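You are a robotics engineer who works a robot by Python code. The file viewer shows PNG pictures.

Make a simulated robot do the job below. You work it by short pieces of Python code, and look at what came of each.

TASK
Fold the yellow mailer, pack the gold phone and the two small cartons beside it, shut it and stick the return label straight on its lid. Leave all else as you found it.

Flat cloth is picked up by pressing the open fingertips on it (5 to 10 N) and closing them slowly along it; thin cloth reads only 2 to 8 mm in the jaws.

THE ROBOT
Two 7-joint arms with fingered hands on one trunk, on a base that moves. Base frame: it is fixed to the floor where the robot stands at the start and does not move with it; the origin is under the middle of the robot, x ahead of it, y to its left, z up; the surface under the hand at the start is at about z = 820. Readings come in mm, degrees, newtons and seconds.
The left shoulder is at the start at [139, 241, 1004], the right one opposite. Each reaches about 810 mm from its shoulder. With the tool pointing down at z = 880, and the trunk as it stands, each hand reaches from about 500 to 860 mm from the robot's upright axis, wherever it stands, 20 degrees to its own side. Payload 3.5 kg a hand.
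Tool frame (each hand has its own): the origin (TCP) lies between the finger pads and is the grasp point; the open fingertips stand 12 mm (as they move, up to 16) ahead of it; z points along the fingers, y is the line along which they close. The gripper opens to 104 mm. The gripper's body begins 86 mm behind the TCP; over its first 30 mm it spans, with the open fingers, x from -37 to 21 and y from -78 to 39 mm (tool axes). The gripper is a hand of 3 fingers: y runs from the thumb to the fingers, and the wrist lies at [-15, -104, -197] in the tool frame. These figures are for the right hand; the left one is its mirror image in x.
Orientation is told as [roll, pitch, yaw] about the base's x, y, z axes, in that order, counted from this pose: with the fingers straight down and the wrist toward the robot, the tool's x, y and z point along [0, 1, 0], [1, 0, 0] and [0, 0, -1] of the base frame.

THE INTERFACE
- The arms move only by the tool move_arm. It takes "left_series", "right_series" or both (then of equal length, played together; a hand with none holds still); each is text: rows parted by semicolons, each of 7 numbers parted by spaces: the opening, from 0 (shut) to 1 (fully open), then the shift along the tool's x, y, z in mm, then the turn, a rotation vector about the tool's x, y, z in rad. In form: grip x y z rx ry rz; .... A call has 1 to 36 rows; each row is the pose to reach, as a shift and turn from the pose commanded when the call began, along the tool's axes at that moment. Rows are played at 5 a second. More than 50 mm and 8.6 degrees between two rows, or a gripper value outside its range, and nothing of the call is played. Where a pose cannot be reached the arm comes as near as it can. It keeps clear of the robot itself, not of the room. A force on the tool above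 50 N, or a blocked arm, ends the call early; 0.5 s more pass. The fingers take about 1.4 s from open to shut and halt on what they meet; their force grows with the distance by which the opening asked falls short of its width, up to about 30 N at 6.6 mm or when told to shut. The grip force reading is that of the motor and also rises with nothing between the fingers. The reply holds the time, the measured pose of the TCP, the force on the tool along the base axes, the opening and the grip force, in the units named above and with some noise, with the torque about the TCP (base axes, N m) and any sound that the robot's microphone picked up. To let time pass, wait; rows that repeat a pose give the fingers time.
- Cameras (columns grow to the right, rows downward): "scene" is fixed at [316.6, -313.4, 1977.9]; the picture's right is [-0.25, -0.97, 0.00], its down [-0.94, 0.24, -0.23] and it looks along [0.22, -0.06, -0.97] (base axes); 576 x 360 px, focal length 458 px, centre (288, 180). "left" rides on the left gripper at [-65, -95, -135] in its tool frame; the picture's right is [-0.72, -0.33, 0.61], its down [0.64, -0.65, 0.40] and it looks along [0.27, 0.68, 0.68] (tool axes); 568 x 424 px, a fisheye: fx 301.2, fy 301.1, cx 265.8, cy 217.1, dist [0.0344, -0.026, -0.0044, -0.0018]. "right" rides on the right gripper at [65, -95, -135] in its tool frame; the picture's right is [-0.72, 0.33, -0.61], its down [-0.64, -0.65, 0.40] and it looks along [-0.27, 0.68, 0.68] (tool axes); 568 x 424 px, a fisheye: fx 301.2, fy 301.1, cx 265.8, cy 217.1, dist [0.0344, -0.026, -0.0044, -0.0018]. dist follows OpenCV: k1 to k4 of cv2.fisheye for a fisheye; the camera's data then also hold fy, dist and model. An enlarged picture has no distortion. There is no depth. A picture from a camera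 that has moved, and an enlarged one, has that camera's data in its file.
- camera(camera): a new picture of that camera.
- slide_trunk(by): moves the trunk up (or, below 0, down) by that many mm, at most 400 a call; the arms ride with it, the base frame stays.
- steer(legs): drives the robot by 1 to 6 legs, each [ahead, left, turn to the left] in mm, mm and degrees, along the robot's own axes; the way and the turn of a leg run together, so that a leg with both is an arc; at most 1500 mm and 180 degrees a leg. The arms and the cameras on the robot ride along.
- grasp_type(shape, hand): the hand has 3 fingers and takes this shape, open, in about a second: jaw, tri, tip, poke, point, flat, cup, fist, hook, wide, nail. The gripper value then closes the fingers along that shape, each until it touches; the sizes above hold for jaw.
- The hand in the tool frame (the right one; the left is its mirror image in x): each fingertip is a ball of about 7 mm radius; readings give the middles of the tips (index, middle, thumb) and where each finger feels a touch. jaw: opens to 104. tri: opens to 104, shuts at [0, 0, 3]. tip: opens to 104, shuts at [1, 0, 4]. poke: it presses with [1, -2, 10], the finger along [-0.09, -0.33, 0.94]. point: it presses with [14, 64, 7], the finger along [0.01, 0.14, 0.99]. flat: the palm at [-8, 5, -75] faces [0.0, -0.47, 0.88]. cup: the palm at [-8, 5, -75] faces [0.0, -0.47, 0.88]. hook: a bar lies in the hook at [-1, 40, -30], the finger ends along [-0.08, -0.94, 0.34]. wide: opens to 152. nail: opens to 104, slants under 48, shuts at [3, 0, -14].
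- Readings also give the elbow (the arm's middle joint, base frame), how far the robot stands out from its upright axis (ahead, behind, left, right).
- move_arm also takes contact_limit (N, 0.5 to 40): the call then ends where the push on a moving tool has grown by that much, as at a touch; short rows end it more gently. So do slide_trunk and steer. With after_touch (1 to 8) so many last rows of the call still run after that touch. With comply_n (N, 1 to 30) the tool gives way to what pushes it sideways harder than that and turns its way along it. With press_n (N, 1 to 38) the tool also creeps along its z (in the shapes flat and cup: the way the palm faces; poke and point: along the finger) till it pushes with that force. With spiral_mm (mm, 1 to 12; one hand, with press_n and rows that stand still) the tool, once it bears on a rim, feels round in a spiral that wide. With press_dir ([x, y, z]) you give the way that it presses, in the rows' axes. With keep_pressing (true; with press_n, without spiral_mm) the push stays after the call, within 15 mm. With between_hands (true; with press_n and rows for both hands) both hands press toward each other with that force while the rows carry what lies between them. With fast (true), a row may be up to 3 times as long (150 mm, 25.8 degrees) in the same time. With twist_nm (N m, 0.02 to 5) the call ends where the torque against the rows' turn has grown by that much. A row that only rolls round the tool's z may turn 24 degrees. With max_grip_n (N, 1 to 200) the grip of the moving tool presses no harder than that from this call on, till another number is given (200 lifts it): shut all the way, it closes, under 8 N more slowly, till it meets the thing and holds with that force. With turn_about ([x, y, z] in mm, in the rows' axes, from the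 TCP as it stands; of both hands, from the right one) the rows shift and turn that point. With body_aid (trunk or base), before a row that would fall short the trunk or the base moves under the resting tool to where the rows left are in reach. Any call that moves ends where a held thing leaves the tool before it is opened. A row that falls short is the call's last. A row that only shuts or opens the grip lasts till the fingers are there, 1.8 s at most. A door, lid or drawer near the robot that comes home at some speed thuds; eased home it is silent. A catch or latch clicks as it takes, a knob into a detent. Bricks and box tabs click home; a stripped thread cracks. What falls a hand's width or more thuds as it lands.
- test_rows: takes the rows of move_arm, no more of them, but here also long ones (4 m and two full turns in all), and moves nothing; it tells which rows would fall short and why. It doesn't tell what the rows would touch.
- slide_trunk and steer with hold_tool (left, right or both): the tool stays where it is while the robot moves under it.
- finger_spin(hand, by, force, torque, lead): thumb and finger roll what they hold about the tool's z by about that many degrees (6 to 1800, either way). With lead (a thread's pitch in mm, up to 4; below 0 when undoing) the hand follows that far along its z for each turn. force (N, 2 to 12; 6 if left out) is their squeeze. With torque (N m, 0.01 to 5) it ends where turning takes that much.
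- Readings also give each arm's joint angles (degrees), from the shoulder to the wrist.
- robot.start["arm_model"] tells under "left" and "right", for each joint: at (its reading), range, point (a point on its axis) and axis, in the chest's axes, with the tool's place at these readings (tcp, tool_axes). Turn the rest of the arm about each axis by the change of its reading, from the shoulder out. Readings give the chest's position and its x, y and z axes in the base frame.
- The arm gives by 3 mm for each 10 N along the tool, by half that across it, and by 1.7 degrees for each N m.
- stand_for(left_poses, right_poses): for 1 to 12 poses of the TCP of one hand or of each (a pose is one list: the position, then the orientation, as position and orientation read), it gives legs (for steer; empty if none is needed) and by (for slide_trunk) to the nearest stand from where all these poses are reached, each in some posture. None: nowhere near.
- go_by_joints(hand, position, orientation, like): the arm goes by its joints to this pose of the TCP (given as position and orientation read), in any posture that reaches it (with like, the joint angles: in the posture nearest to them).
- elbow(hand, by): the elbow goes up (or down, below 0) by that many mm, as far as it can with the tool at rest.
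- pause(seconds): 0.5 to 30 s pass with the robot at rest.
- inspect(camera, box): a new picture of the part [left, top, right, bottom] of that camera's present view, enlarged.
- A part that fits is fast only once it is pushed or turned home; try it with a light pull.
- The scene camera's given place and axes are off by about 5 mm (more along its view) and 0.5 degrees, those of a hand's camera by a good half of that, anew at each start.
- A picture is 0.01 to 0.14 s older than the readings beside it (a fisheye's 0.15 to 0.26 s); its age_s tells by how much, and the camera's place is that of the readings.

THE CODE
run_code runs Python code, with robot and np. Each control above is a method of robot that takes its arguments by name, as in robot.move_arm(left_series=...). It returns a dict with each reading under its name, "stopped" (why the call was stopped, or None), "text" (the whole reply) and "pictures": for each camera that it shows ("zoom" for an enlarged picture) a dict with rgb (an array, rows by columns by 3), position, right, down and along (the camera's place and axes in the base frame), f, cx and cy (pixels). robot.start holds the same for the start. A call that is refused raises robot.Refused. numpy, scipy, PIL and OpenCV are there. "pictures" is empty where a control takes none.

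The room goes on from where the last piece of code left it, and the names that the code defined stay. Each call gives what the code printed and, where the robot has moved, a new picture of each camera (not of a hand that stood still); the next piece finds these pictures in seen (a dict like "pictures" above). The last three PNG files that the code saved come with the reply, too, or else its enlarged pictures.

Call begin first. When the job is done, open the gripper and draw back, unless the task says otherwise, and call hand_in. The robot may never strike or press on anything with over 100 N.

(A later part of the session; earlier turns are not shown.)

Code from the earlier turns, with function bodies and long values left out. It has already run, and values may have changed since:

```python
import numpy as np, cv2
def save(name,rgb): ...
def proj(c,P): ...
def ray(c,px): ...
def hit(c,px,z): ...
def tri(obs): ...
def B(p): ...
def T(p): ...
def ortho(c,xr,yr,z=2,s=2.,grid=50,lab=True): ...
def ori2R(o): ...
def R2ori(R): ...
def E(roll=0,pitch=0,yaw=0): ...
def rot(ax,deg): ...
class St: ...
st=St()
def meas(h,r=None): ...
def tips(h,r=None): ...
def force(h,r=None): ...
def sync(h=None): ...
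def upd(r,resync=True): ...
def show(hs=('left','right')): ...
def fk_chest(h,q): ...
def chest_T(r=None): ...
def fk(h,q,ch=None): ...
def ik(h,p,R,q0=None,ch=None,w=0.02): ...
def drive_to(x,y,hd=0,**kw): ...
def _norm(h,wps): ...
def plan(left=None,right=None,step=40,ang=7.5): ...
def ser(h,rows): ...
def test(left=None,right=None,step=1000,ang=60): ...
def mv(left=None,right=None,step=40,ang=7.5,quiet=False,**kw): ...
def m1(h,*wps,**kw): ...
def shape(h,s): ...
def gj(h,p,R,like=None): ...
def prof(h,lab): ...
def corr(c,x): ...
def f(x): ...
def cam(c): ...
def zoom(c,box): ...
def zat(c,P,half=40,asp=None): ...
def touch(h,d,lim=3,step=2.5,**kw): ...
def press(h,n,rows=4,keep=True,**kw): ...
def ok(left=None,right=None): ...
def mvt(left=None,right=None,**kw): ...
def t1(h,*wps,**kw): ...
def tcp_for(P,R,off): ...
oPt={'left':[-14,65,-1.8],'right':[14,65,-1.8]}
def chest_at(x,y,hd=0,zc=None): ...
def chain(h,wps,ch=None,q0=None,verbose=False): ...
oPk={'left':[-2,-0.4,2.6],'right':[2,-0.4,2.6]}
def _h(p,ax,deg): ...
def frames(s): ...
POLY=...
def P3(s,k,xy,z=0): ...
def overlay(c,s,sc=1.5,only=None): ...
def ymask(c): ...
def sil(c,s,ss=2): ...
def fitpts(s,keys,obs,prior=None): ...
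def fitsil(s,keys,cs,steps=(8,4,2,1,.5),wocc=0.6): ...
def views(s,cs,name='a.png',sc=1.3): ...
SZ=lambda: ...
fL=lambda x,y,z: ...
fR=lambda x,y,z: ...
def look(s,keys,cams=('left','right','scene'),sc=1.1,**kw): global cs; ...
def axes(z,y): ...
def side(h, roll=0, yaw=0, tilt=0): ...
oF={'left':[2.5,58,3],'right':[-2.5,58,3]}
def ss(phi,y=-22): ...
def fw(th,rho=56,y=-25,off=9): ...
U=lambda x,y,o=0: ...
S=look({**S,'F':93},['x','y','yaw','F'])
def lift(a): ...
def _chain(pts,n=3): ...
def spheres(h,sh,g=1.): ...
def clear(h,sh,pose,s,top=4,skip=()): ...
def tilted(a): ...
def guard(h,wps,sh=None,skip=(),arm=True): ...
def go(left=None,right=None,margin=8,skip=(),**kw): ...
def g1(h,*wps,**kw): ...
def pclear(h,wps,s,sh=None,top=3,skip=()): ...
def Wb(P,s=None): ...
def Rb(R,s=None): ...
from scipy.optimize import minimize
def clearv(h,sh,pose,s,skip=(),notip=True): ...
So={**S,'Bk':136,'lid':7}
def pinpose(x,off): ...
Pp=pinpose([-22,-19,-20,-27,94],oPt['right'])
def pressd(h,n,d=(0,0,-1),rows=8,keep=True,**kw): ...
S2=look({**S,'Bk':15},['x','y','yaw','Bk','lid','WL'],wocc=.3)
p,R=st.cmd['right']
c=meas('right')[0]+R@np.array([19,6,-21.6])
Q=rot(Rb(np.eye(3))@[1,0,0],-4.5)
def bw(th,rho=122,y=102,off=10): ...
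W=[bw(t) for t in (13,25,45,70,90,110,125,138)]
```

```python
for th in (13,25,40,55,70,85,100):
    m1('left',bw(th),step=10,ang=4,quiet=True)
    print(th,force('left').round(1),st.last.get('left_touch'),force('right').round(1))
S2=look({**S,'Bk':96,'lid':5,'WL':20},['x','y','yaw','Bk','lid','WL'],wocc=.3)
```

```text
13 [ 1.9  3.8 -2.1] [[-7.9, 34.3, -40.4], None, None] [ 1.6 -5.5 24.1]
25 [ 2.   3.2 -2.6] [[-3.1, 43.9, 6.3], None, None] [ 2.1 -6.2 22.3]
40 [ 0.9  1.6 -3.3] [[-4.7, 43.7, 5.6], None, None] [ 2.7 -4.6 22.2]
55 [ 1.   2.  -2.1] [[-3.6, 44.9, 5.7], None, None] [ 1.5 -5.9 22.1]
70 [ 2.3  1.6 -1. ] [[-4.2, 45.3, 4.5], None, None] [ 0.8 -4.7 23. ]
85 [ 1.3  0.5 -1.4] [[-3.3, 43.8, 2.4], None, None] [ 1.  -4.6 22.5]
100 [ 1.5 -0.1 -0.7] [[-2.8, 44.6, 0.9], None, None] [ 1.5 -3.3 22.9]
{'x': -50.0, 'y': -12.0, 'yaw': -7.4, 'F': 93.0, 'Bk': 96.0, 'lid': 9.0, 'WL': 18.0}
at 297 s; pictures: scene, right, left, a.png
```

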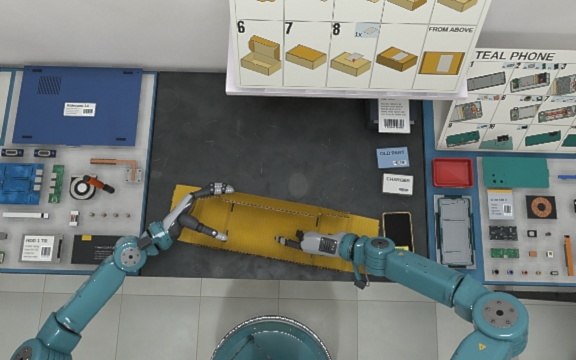

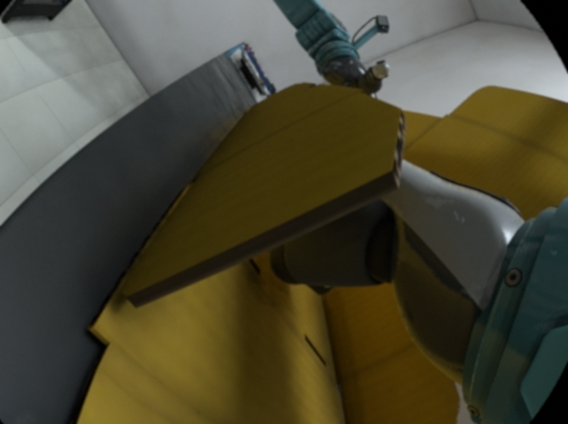

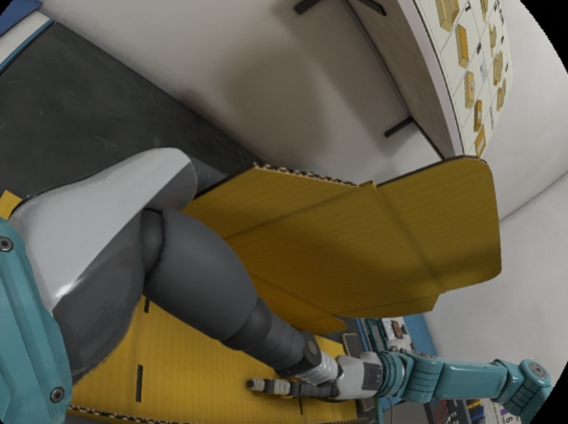

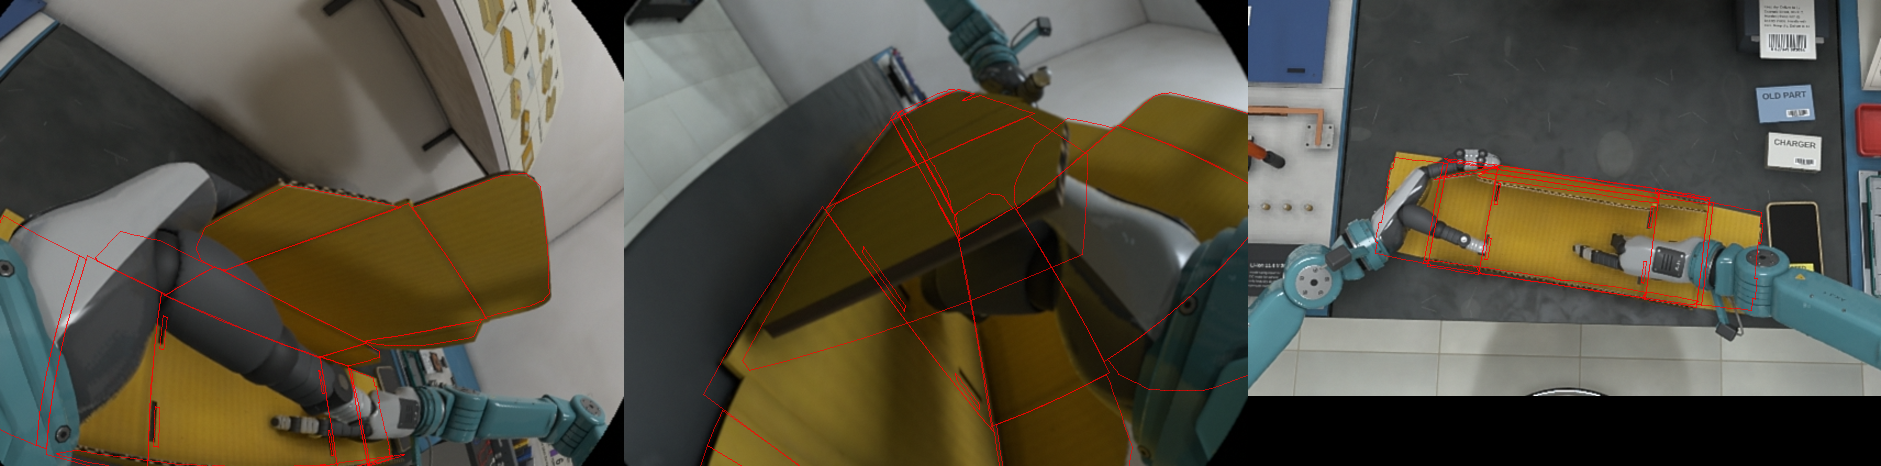

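```python
S.update(x=-50,y=-10,yaw=-7.4)
for th in (110,120,128,135):
    m1('left',bw(th),None,step=10,ang=4,quiet=True)
    print(th,force('left').round(1),st.last.get('left_touch'),force('right').round(1))
    if np.linalg.norm(force('left'))>5: break
S2=look({**S,'Bk':132,'lid':9,'WL':18},['x','y','yaw','Bk','lid','WL','WR'],wocc=.3)
```

```text
110 [3.  1.4 0.8] [[-2.3, 42.7, -1.9], [10.9, 35.5, -62.6], None] [ 0.5 -2.6 22.9]
120 [1.7 0.4 0.2] [None, [14.7, 55.1, 3.9], None] [ 2.6 -3.1 23.3]
128 [2.6 0.6 1.1] [None, [14.3, 56.2, 4.8], None] [ 1.2 -4.3 23.5]
135 [3.2 0.7 1.8] [None, [14.7, 56.9, 3.7], None] [ 1.2 -4.3 24.7]
{'x': -46.5, 'y': -6.5, 'yaw': -8.1, 'F': 93.0, 'Bk': 130.0, 'lid': 10.0, 'WL': 16.0, 'WR': 12.0}
at 302 s; pictures: scene, left, a.png
```

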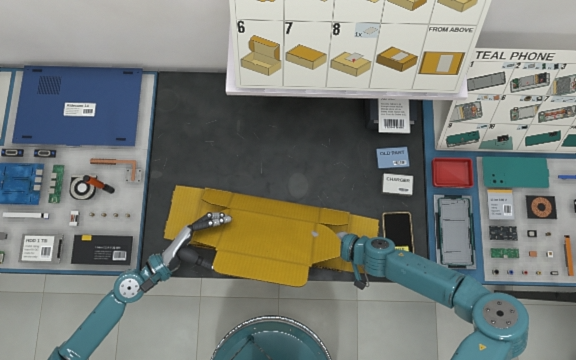

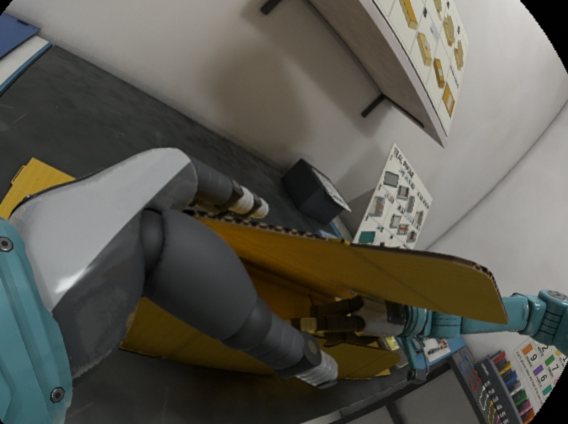

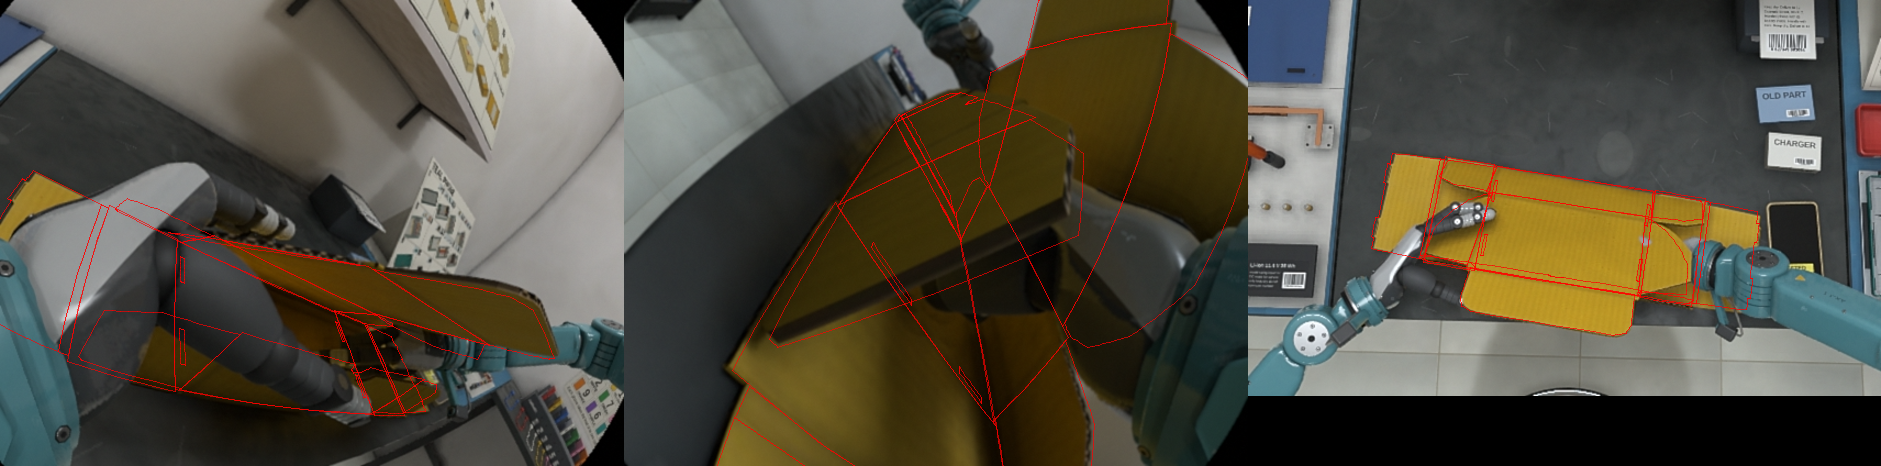

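```python
m1('left',bw(137),None,None,step=10,ang=4,quiet=True); print(force('left'))
m1('left',*[bw(t) for t in (125,110,95,80,72)],step=10,ang=4,quiet=True); print(st.last.get('left_touch'))
p=st.cmd['left'][0]
g1('left',p+Rb(np.eye(3))@[0,85,20],([-70,260,200],E(0,0,-40)),quiet=True)
S2=look({**S,'Bk':88,'lid':2,'WL':8},['x','y','yaw','Bk','lid','WL','WR','tk'],wocc=.4)
```

```text
[ 4.73631796 -0.2594074   3.8       ]
None
{'x': -50.5, 'y': -6.0, 'yaw': -7.4, 'F': 93.0, 'Bk': 88.0, 'lid': 6.0, 'WL': 17.0, 'WR': 58.0, 'tk': 6.0}
at 311 s; pictures: scene, left, a.png
```

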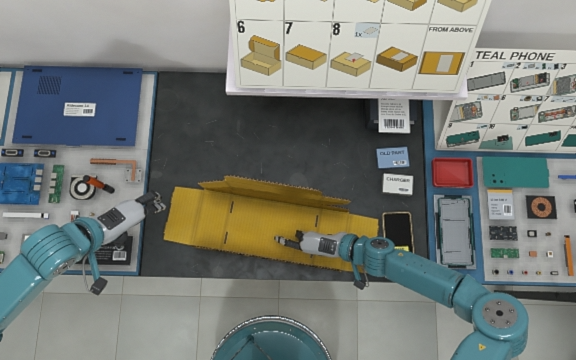

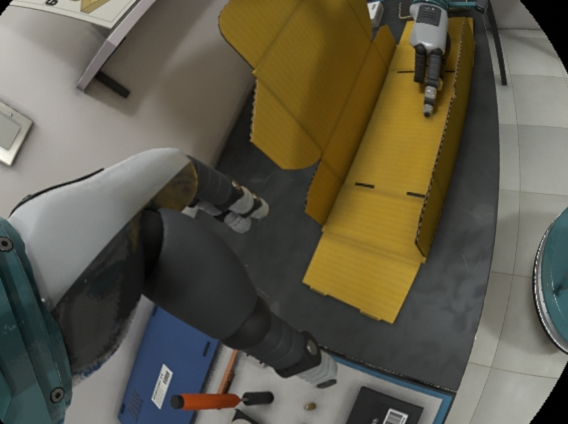

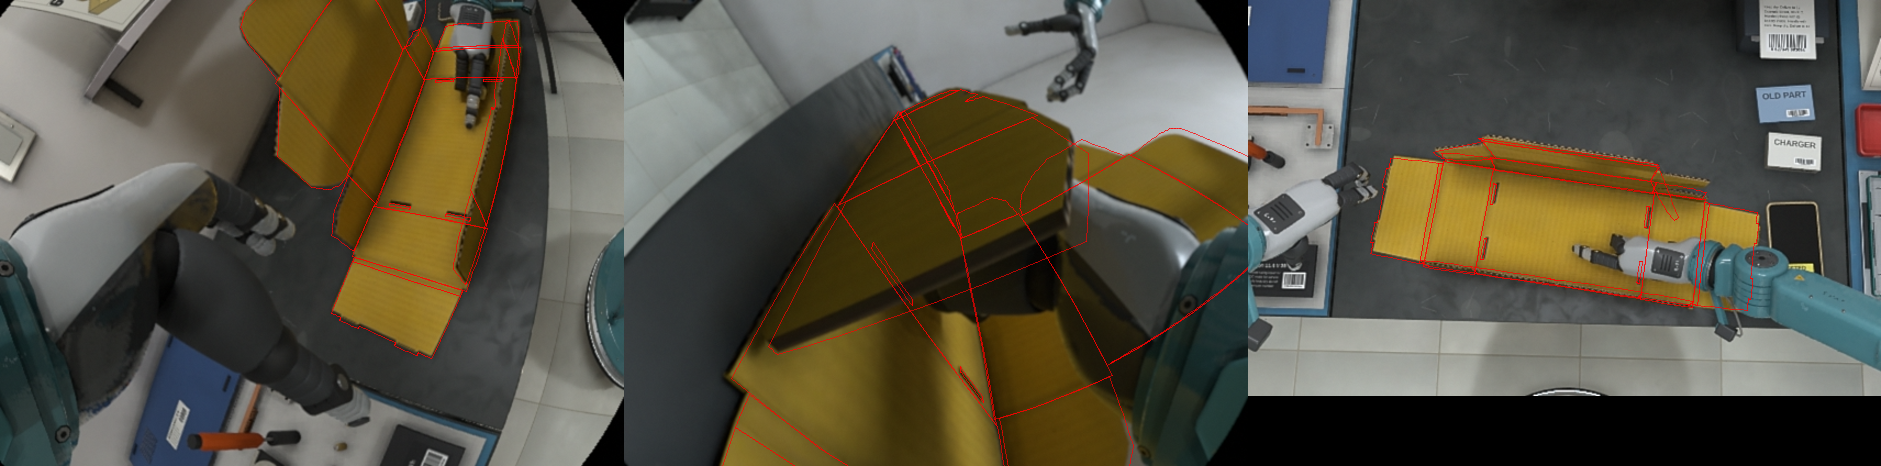

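```python
p,R=st.cmd['right']
g1('right',p+[0,0,10],p+[0,-8,50],p+[-5,-30,130],([-110,-240,200],E(0,0,35)),quiet=True)
S={**S2,'WR':0,'tk':0,'lid':4}
S=look(S,['x','y','yaw','Bk','lid','WL'],wocc=.6)
def top(s=None,z=72,name='b.png',half=62,sc=2):
    c=zat('scene',Wb([10,0,60]),half)
    im=overlay(c,s,sc) if s else cv2.resize(c['rgb'],None,fx=sc,fy=sc,interpolation=cv2.INTER_CUBIC)
    save(name,im); return c
c=top(S)
```

```text
!! off right 6.7 1.1
right p [-114.8 -238.2  195.7] ori [-1.  -0.2 34.7] F [0.5 0.4 0.5] open 95.8 gf 0.2 point q [ 138   74 -126  134   82  -51   28] elb [-372. -521.  413.]
{'x': -49.0, 'y': -9.0, 'yaw': -7.6, 'F': 93.0, 'Bk': 94.0, 'WL': 8.0}
at 315 s; pictures: scene, right, a.png, b.png
```

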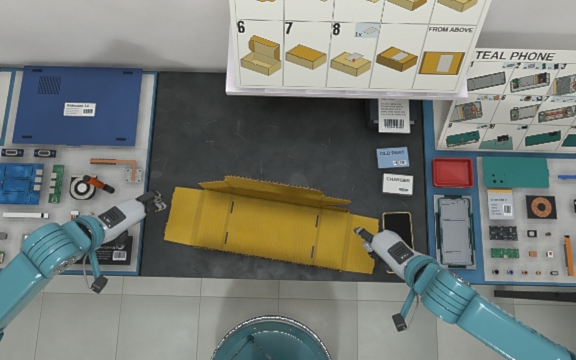

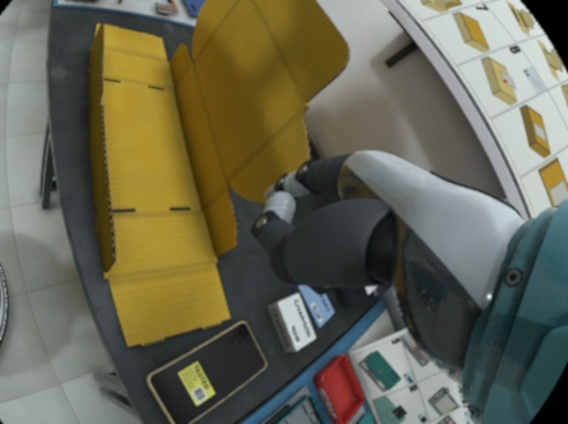

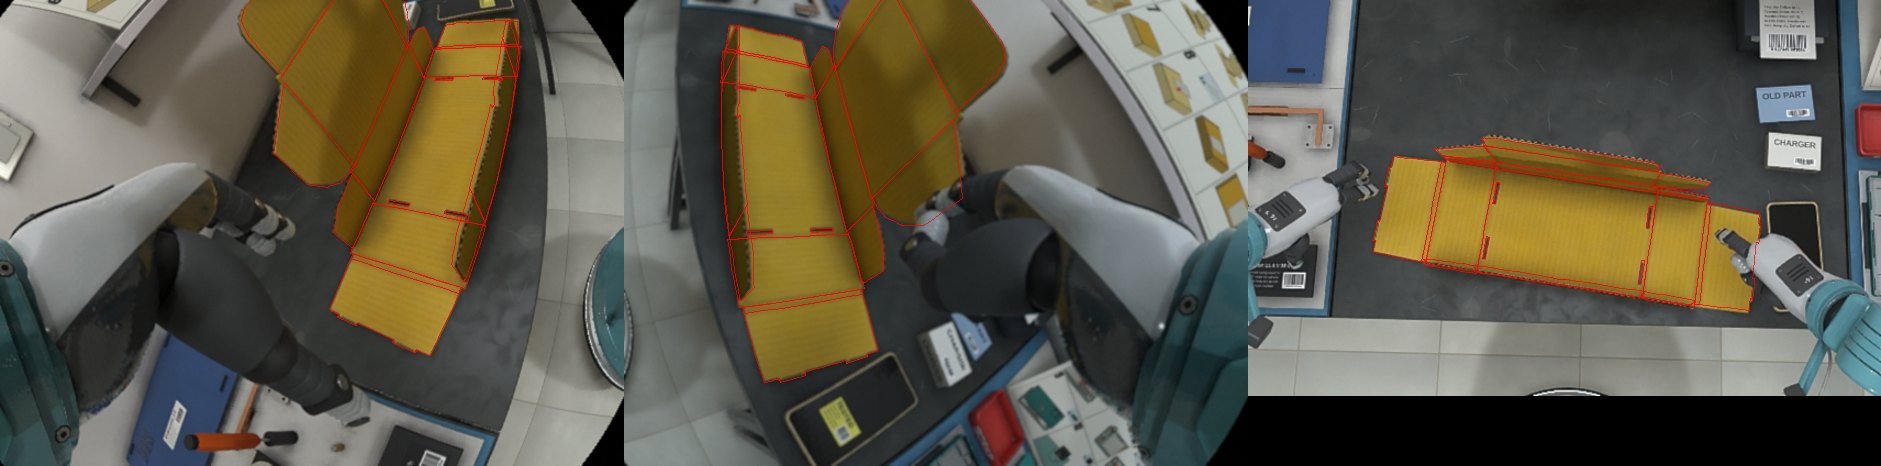

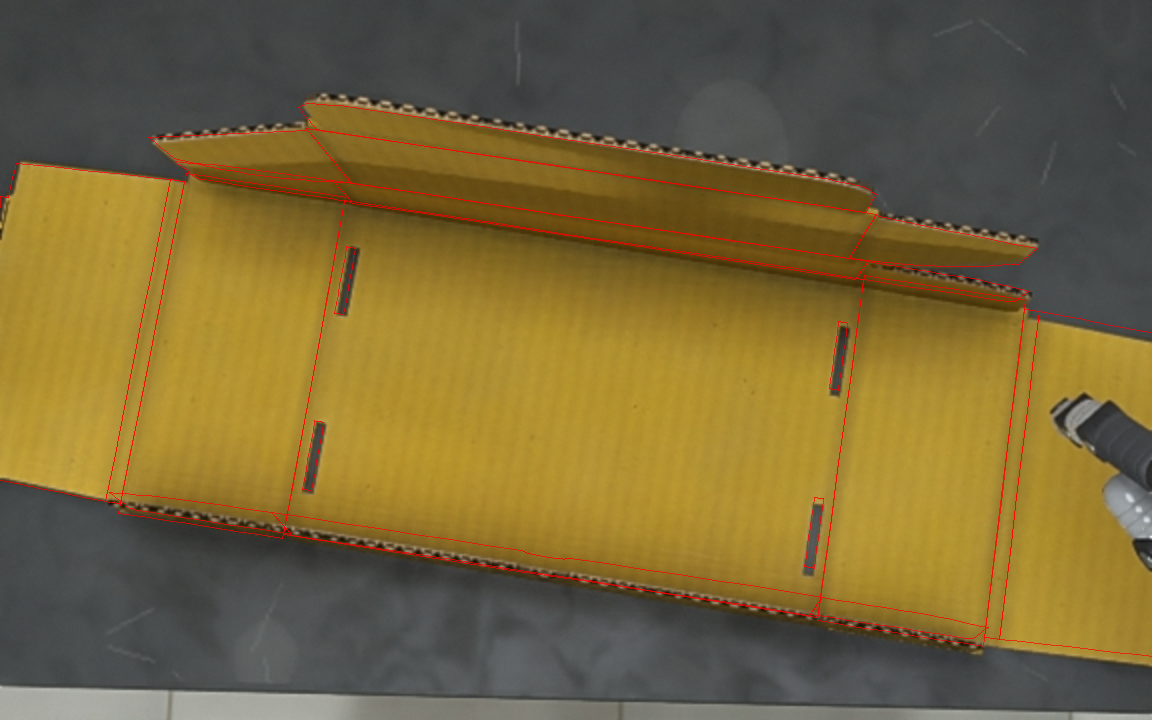

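```python
S.update(x=-50,y=-8.5,yaw=-7.5,F=88,Bk=92,lid=2,WL=8)
drive_to(-630,0,hold_tool='both')
shape('right','jaw')
gl=np.array([-76,-26,40.])
g1('right',(Wb(gl+[0,0,85]),Rb(E(0,0,0)),0.3),Wb(gl),None,quiet=True)
m1('right',(None,None,0.),None,None,max_grip_n=15); print(st.last['right_fingertips'])
St=dict(x=-122,y=12,yaw=0)
Sm=dict(x=-60,y=12,yaw=-5)
g1('right',(Wb(gl,Sm),Rb(E(0,0,0),Sm)),(Wb(gl,St),Rb(E(0,0,2),St)),None,step=8,ang=2)
S2=look({**S,**St},['x','y','yaw'],cams=('left','scene'),wocc=.5)
```

```text
robot at [-629.   -4.    0.] 0.2 None
right p [-129.7  -23.8   40.5] ori [-0.3  0.1 -7.6] F [1.5 1.3 1.1] open 0.1 gf 14.3 jaw q [ 103   11 -117  104   50  -75  114] elb [-251. -275.  364.]
  >> None ['right_touch: [[3.8, -0.4, 3.4], [-11.3, -1.2, 2.8], [-0.1, -4.0, 2.3]]']
[[5.0, 3.3, 3.7], [-11.5, 4.3, 3.9], [-0.4, -8.8, 1.9]]
right p [-198.3  -13.5   40.4] ori [-0.1  0.1  2. ] F [1.  0.4 1.1] open 0.1 gf 14.9 jaw q [ 101   12 -116  118   43  -80  116] elb [-252. -280.  354.]
  >> None ['right_touch: [[8.1, -2.5, 5.0], [-10.9, -1.1, 3.4], [2.2, -5.4, 2.1]]']
{'x': -129.5, 'y': 22.0, 'yaw': 6.6, 'F': 88.0, 'Bk': 92.0, 'lid': 2.0, 'WL': 8.0}
at 326 s; pictures: scene, right, a.png
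```

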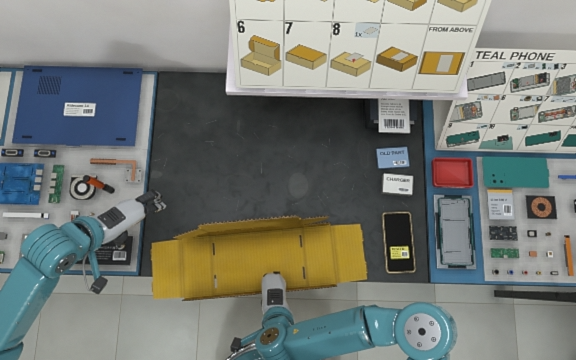

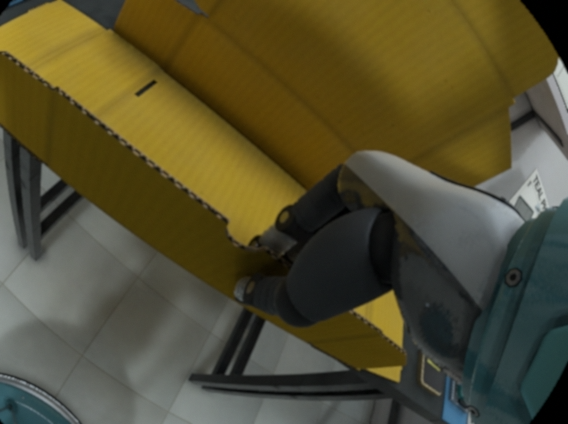

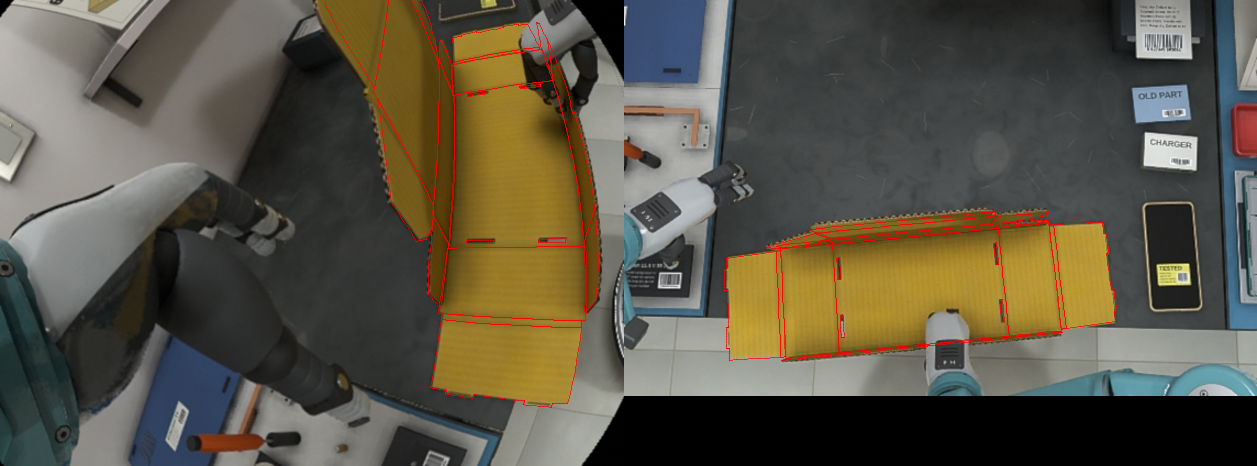

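```python
g1('right',(st.cmd['right'][0]+[3,0,-0.5],E(0,0,-4)),None,step=8,ang=1.5)
m1('right',(None,None,0.3),None,quiet=True)
g1('right',st.cmd['right'][0]+[0,0,70],([-160,-220,200],E(0,0,30)),quiet=True)
S=look({**S,'x':-123,'y':13,'yaw':0},['x','y','yaw','Bk','lid'],wocc=.6)
c=top(S)
```

```text
right p [-196.7  -14.1   41. ] ori [-0.1  0.2 -4. ] F [-0.1  0.3  2.8] open 0.1 gf 15.0 jaw q [ 100   11 -115  116   46  -84  120] elb [-255. -274.  348.]
  >> None ['right_touch: [[8.1, -3.7, 3.4], [-11.3, -0.4, 3.9], [0.8, -5.3, 3.1]]']
{'x': -129.0, 'y': 23.0, 'yaw': 6.8, 'F': 88.0, 'Bk': 92.0, 'lid': 2.0, 'WL': 8.0}
at 332 s; pictures: scene, right, a.png, b.png
```

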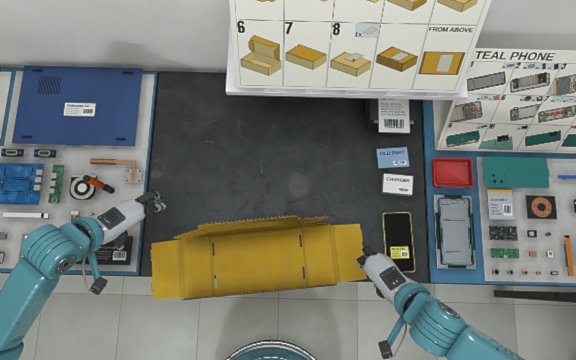

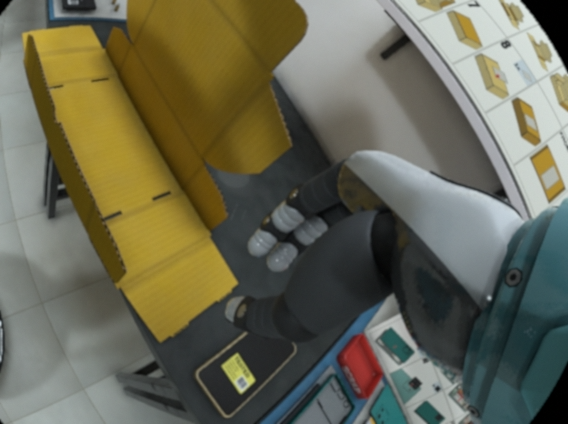

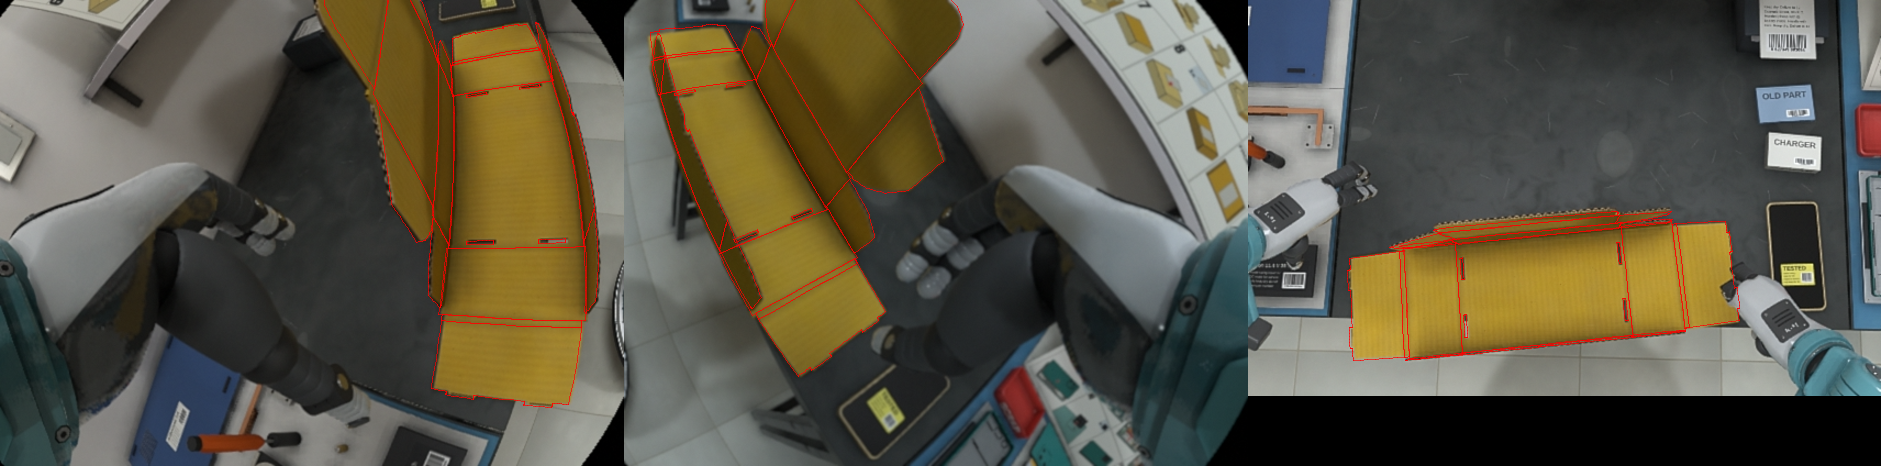

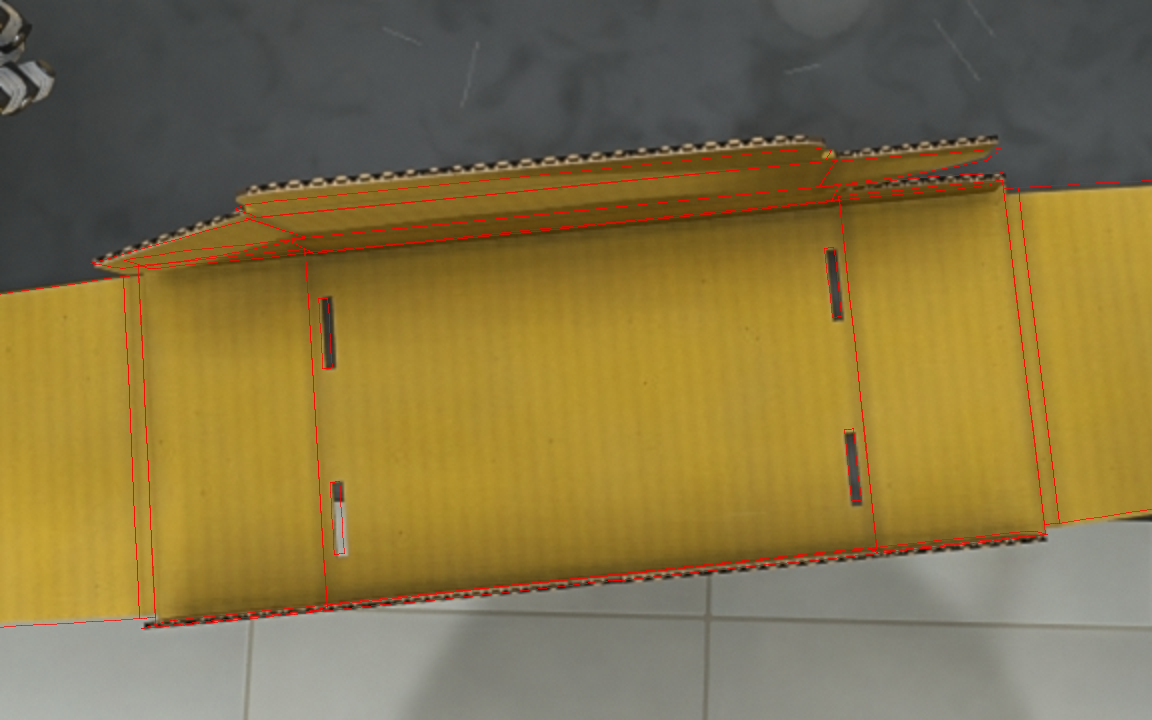

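```python
S.update(x=-128.5,y=22,yaw=6.6,F=86,Bk=91,lid=1,WL=9,WR=-2)
SG={'left':1,'right':-1}
def pinP(h,lx,ly,pit=-12,yw=65,rl=0):
    R=Rb(E(rl,pit,-SG[h]*yw)); return (tcp_for(Wb([lx,ly,11.5]),R,oPk[h]),R)
def fw2(h,th,rho=57,y=45,off=9):
    t=np.radians(th); d=np.array([-np.cos(t),0,np.sin(t)]); n=np.array([-np.sin(t),0,-np.cos(t)])
    R=Rb(E(0,np.interp(th,[60,135],[-45,-30]),-SG[h]*45))
    return (tcp_for(Wb(np.array([-74.5,SG[h]*y,1.5])+rho*d+off*n),R,oPt[h]),R)
def ear(h,fb,th,rho=54,z=24,off=9.5,pit=None,yw=None,rl=None):
    g=SG[h]; a=1 if fb=='B' else -1; t=np.radians(th)
    d=np.array([-a*np.sin(t),g*np.cos(t),0]); n=np.array([a*np.cos(t),g*np.sin(t),0])
    P=np.array([a*74.5,g*113,z])+rho*d+off*n
    if fb=='B': pt=np.interp(th,[0,60,135],[-28,-15,5]); y_=np.interp(th,[0,60,135],[92,85,70]); r_=0
    else: pt=np.interp(th,[0,60,135],[-10,-10,8]); y_=np.interp(th,[0,60,135],[55,80,85]); r_=0
    R=Rb(E(r_ if rl is None else rl,pt if pit is None else pit,-g*(y_ if yw is None else yw)))
    return (tcp_for(Wb(P),R,oPt[h]),R)
PP=pinP('right',25,-15,-14,72)
print(clear('right','poke',PP,{**S,'F':135},4,skip=('floor',)),chain('right',[PP])[:2])
for th in (-12,0,30,60,90,115,138): print('B',th,clear('left','point',ear('left','B',th),{**S,'BL':max(th,0)},5))
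for th in (-12,0,30,60,90,115,138): print('F',th,clear('left','point',ear('left','F',th),{**S,'BL':92,'FL':max(th,0)},5))
print(chain('left',[fw2('left',80),fw2('left',135)]+[ear('left',k,t) for k in 'BF' for t in (0,60,135)])[:2])
print(guard('left',[ear('left','B',-12),ear('left','B',60)],'point'))
```

```text
index/table:4 thumb/F:12 middle/Bk:18 palm/lid:18 (np.float64(0.0), 49)
B -12 index/BL:12 middle/table:12 index/table:17 thumb/BL:20 thumb/table:20
B 0 index/BL:1 middle/table:12 index/SL:15 index/table:17 thumb/BL:18
B 30 index/BL:1 index/SL:14 index/table:17 middle/IL:19 middle/table:20
B 60 index/BL:1 index/SL:14 index/table:17 middle/IL:26 thumb/SL:28
B 90 index/BL:1 index/SL:14 index/floor:15 index/table:17 middle/WL:23
B 115 index/BL:-1 index/floor:14 palm/WL:15 index/table:17 middle/WL:18
B 138 index/BL:-3 palm/WL:10 middle/WL:13 wrist/WL:13 index/floor:14
F -12 index/FL:8 index/SL:21 middle/FL:26 index/TL:32 thumb/FL:34
F 0 index/FL:-3 index/SL:15 thumb/FL:24 middle/FL:24 index/TL:25
F 30 index/FL:-2 index/SL:14 index/TL:24 middle/FL:29 index/IL:30
F 60 index/FL:-0 index/SL:14 index/table:17 index/floor:31 thumb/SL:31
F 90 index/FL:-0 index/SL:14 index/floor:15 index/table:17 index/BL:17
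F 115 index/FL:0 index/floor:14 middle/BL:16 index/BL:16 index/table:17
F 138 index/FL:1 middle/BL:4 index/floor:14 index/table:17 thumb/FL:17
(np.float64(5.3), 10)
[((5, 'thumb', 7), 'ltray'), ((25, 'wrist', 7), 'screwdriver')]
at 332 s; pictures: none, as the robot has not moved
```

```python
shape('right','poke'); shape('left','point')
def pin(h,P,n=20,up=110):
    g1(h,(P[0]+[0,0,up],P[1]),P[0]+[0,0,7],quiet=True); pressd(h,n,rows=8)
pin('right',PP)
W=[(fw2('left',60,off=25)[0]+[0,30,130],fw2('left',60)[1]),fw2('left',65,off=25),fw2('left',85)]
print(pclear('left',W,S))
g1('left',*W,quiet=True)
m1('left',*[fw2('left',t) for t in (100,115,128,137)],None,None,step=8,ang=4)
m1('left',*[fw2('left',t) for t in (120,100,80)],fw2('left',75,off=25),step=10,ang=5,quiet=True)
c=top({**S,'F':90})
```

```text
right p [-99.5  12.2  11.4] ori [  0.1 -14.7  78.3] F [-0.6 -2.  19.6] open 0.0 gf 0.0 poke q [ 80  25 -95  78 112 -30 -47] elb [-286. -347.  261.]
  >> None ['right_touch: [[5.6, 1.9, 9.6], -, -]']
[('index/WL', (-8.0, '5/31')), ('index/F', (1.0, '31/31')), ('middle/F', (15.0, '31/31'))]
left hand would fall short: row 1, 2 (row 1: joint 4 at its end (1 is at the shoulder); short by 94.0 mm and 15.0 degrees; another posture of the arm reaches the last pose; with body_aid the robot looks for a place from which the rows are in reach)
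Traceback (most recent call last):
  File "code61", line 8, in <module>
    g1('left',*W,quiet=True)
    ~~^^^^^^^^^^^^^^^^^^^^^^
  File "code18", line 10, in mvt
    if not ok(left,right): raise Exception('not in reach')
                           ^^^^^^^^^^^^^^^^^^^^^^^^^^^^^^^
Exception: not in reach
at 340 s; pictures: scene, right, left
```

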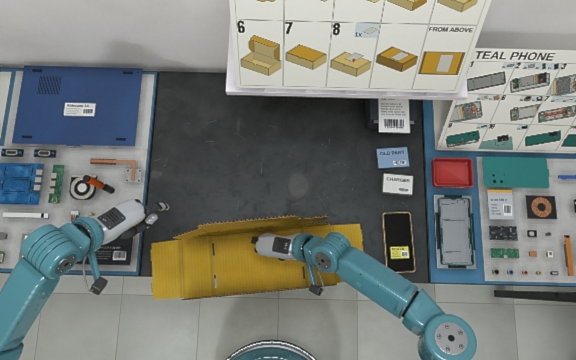

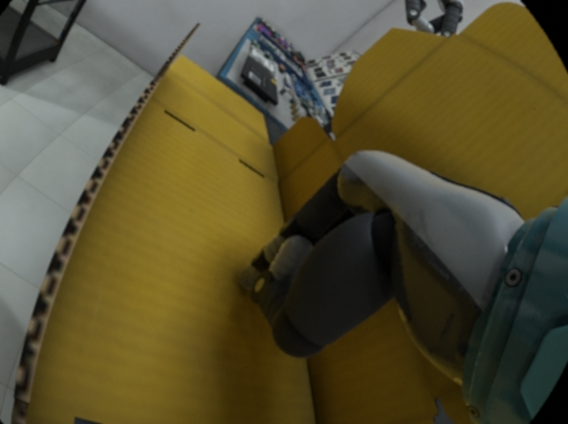

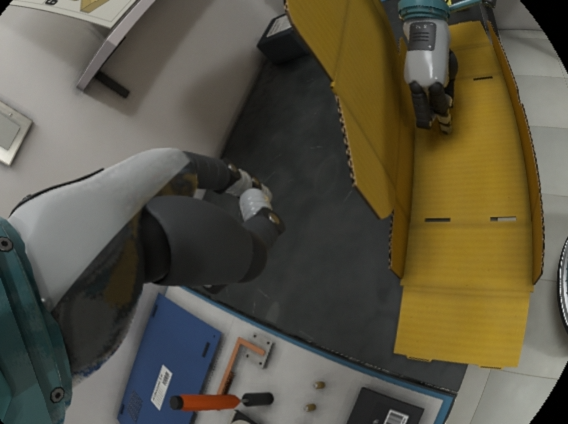

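```python
m1('right',st.cmd['right'][0]+[0,0,15],quiet=True)
drive_to(-690,10,hold_tool='both')
m1('right',(PP[0]+[0,0,6],PP[1]),quiet=True); pressd('right',20)
def fw2(h,th,rho=57,y=45,off=9):
    t=np.radians(th); d=np.array([-np.cos(t),0,np.sin(t)]); n=np.array([-np.sin(t),0,-np.cos(t)])
    R=Rb(E(0,np.interp(th,[60,135],[-30,-25]),-SG[h]*55))
    return (tcp_for(Wb(np.array([-74.5,SG[h]*y,1.5])+rho*d+off*n),R,oPt[h]),R)
def ga(h,*W,s=None,mn=3,pskip=(),**kw):
    pc=pclear(h,list(W),s or S,skip=pskip)
    if pc and pc[0][1][0]<mn: raise Exception('would touch %s'%pc)
    return g1(h,*W,**kw)
ga('left',[-170,290,170],(fw2('left',60,off=22)[0]+[0,30,70],fw2('left',60)[1]),fw2('left',68,off=22),fw2('left',80),quiet=True)
t1('left',*[fw2('left',t) for t in (100,115,128,137)],None,None,step=8,ang=4)
m1('left',*[fw2('left',t) for t in (120,100,80)],fw2('left',75,off=22),step=10,ang=5,quiet=True)
c=top({**S,'F':90})
```

```text
!! off right 7.1 0.8
right p [-100.8    9.6   14.7] ori [  0.2 -13.9  78.5] F [-0.3  0.4  0.9] open 0.0 gf 0.0 poke q [ 81  26 -96  80 111 -30 -45] elb [-283. -347.  264.]
robot at [-684.   13.    0.] 0.3 None
right p [-99.8  11.4  12.3] ori [  0.  -14.7  78.5] F [-3.2 -2.6 21. ] open 0.0 gf 0.1 poke q [ 76  17 -84  56 119 -43 -64] elb [-339. -291.  245.]
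  >> None ['right_touch: [[4.3, 2.0, 10.2], -, -]']
left p [-201.9  115.3   20.2] ori [  0.4 -25.3 -49. ] F [-4.7  1.3  0.8] open 0.1 gf 0.1 point q [ 46  52 -65 113  39 -24  17] elb [-482.  476.  197.]
  >> None ['left_touch: [[-10.8, 68.8, 4.9], -, -]', 'right_touch: [[5.5, 0.5, 10.1], -, -]']
at 354 s; pictures: scene, right, left, b.png
```

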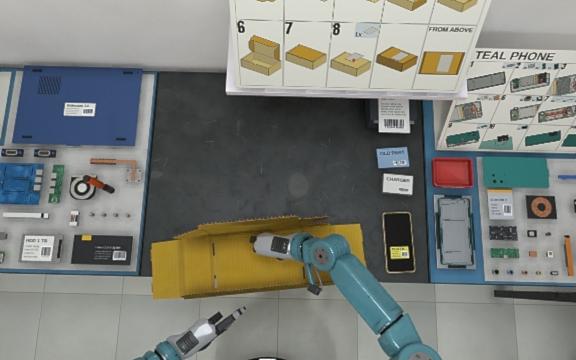

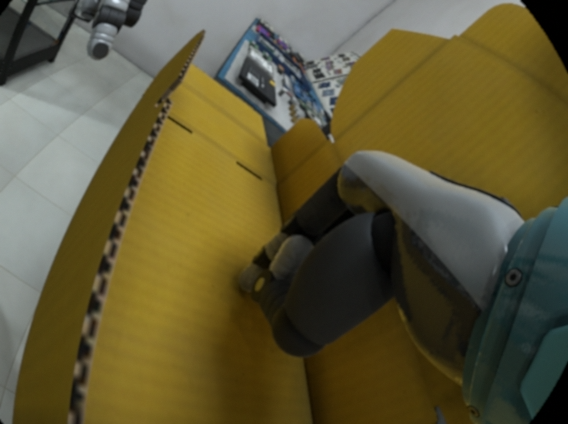

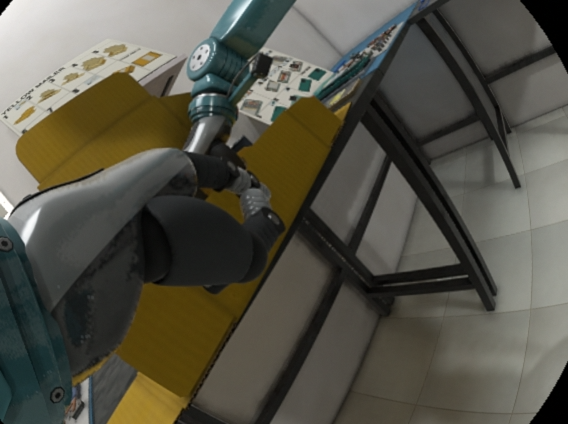

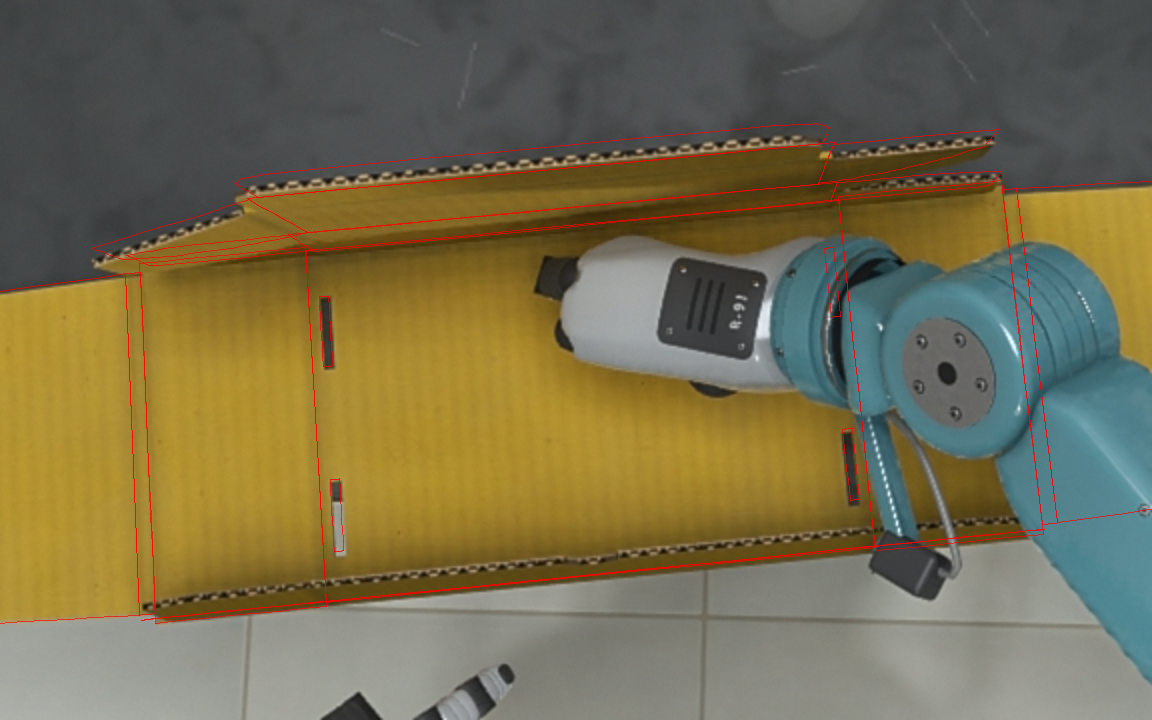

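```python
S.update(F=96,Bk=91.5,lid=2,WL=10)
e0=ear('left','B',-14); 
W=[st.cmd['left'][0]+[-10,60,70],([-170,300,130],e0[1]),e0[0]+[0,35,95],e0[0]+[0,15,25],e0]
print(pclear('left',W,S),guard('left',W),ok(left=W+[ear('left','B',t) for t in (0,60,138)]))
```

```text
left hand would fall short: row 3, 4, 5, 6, 7 (row 3: the arm is stretched; short by 55.0 mm and 0.0 degrees; another posture of the arm reaches the last pose; with body_aid the robot looks for a place from which the rows are in reach)
[('middle/table', (12.0, '36/36')), ('index/BL', (14.0, '36/36')), ('index/table', (17.0, '36/36'))] [((5, 'thumb', 18), 'ltray'), ((23, 'wrist', 18), 'screwdriver')] False
at 354 s; pictures: scene
```

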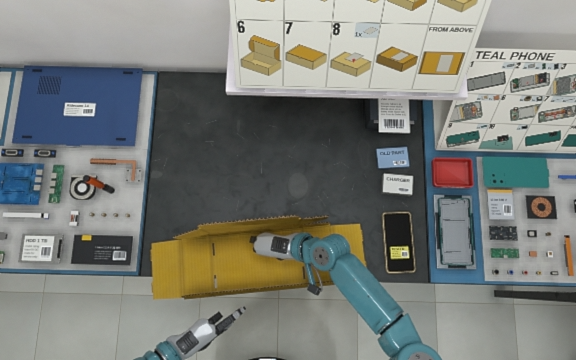

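```python
def ear(h,fb,th,rho=54,z=24,off=9.5):
    g=SG[h]; a=1 if fb=='B' else -1; t=np.radians(th)
    d=np.array([-a*np.sin(t),g*np.cos(t),0]); n=np.array([a*np.cos(t),g*np.sin(t),0])
    P=np.array([a*74.5,g*113,z])+rho*d+off*n
    if fb=='B': pt=np.interp(th,[0,60,135],[-20,-12,5]); y_=np.interp(th,[0,60,135],[89,82,70])
    else: pt=np.interp(th,[0,60,135],[-10,-10,8]); y_=np.interp(th,[0,60,135],[65,80,82])
    R=Rb(E(0,pt,-g*y_)); return (tcp_for(Wb(P),R,oPt[h]),R)
e0=ear('left','B',-12)
ga('left',st.cmd['left'][0]+[0,60,70],([-190,290,130],e0[1]),quiet=True)
def restand(x,y,h=None,P=None,n=20):
    if h: m1(h,st.cmd[h][0]+[0,0,22],None,quiet=True)
    drive_to(x,y,hold_tool='both')
    if h: m1(h,(P[0]+[0,0,6],P[1]),quiet=True); pressd(h,n)
restand(-600,20,'right',PP)
W=[e0[0]+[0,25,95],e0[0]+[0,10,30],e0]
print(pclear('left',W,S),guard('left',W),ok(left=W+[ear('left','B',t) for t in (0,60,138)]))
for th in (0,20,45,70,90,115,138): print('B',th,clear('left','point',ear('left','B',th),{**S,'BL':max(th,0)},4))
```

```text
!! off right 7.1 0.7
right p [-99.9   9.7  21.6] ori [ -0.1 -14.   78.5] F [-0.7 -0.4 -0.3] open 0.0 gf 0.1 poke q [ 78  19 -84  59 117 -43 -60] elb [-336. -298.  249.]
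robot at [-606.   19.    0.] 0.3 None
right p [-98.2  10.2  12. ] ori [  0.  -14.7  78.4] F [-3.1 -1.2 19.7] open 0.0 gf 0.1 poke q [ 78  31 -93  87 105 -30 -42] elb [-277. -355.  252.]
  >> None ['right_touch: [[5.2, 1.3, 9.7], -, -]']
[('index/BL', (12.0, '18/18')), ('index/table', (17.0, '18/18')), ('thumb/BL', (17.0, '18/18'))] [((20, 'thumb', 9), 'ltray'), ((32, 'forearm', 9), 'screwdriver')] True
B 0 index/BL:1 index/SL:15 thumb/BL:16 index/table:17
B 20 index/BL:1 index/SL:14 index/table:17 thumb/BL:20
B 45 index/BL:1 index/SL:14 index/table:17 thumb/BL:25
B 70 index/BL:1 index/SL:14 index/table:17 index/floor:24
B 90 index/BL:1 index/SL:14 index/floor:15 index/table:17
B 115 index/BL:-2 palm/WL:13 index/floor:14 middle/WL:17
B 138 index/BL:-3 palm/WL:8 wrist/WL:10 middle/WL:11
at 362 s; pictures: scene, right, left
```

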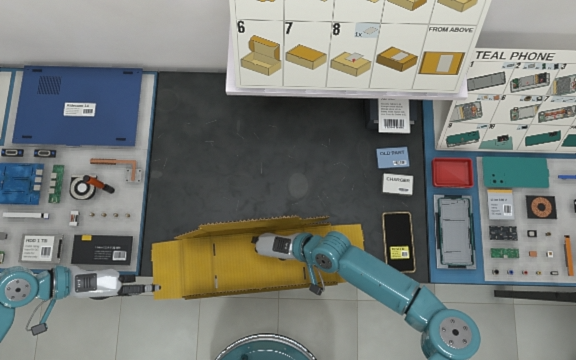

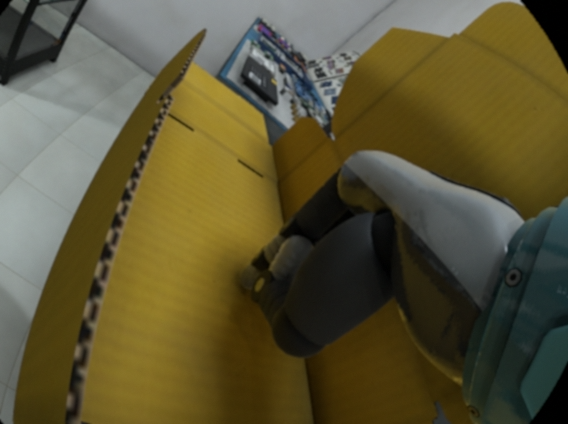

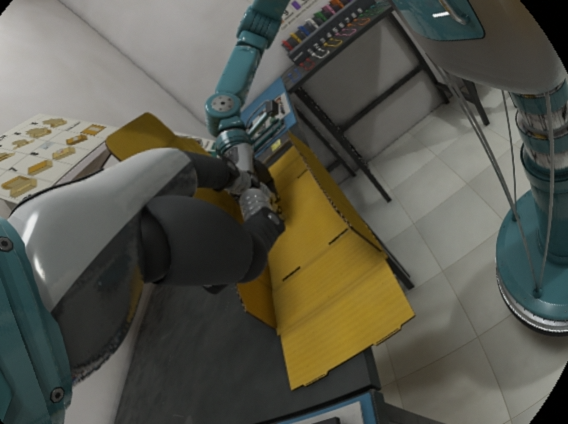

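```python
ga('left',*W,None,quiet=True)
def sweep(h,f,ths,step=8,ang=4,lim=6):
    for th in ths:
        m1(h,f(th),step=step,ang=ang,quiet=True); F=force(h); print(th,F.round(1),st.last.get(h+'_touch'))
        if np.linalg.norm(F)>lim or not st.ok: print('stop'); return False
    return True
if sweep('left',lambda t:ear('left','B',t),(0,20,40,60,80,100,120,138)):
    m1('left',None,None,quiet=True); c0_=zat('scene',Wb([10,60,60]),45)
    m1('left',*[ear('left','B',t) for t in (120,100,80)],ear('left','B',75,off=20),step=10,quiet=True)
    c1_=zat('scene',Wb([10,60,60]),45); views(None,[c0_,c1_],sc=1.5)
```

```text
0 [ 0.5 -0.1 -0.7] None
20 [ 1.4 -0.7 -0.2] [[-19.7, 62.5, -0.5], None, None]
40 [ 0.3  1.4 -0.3] [[-18.7, 67.6, 4.8], None, None]
60 [1.7 1.7 0.4] [[-18.6, 65.8, 5.9], None, None]
80 [ 0.3  1.1 -0.1] [[-19.2, 70.6, 4.0], None, None]
100 [0.5 0.2 0.2] [[-17.7, 69.1, -2.7], None, None]
120 [-1.2  1.1 -0.4] [[-10.4, 70.1, -2.6], None, None]
138 [-0.8  0.2  0.4] [[-9.7, 69.6, -3.1], None, None]
at 378 s; pictures: scene, left, a.png
```

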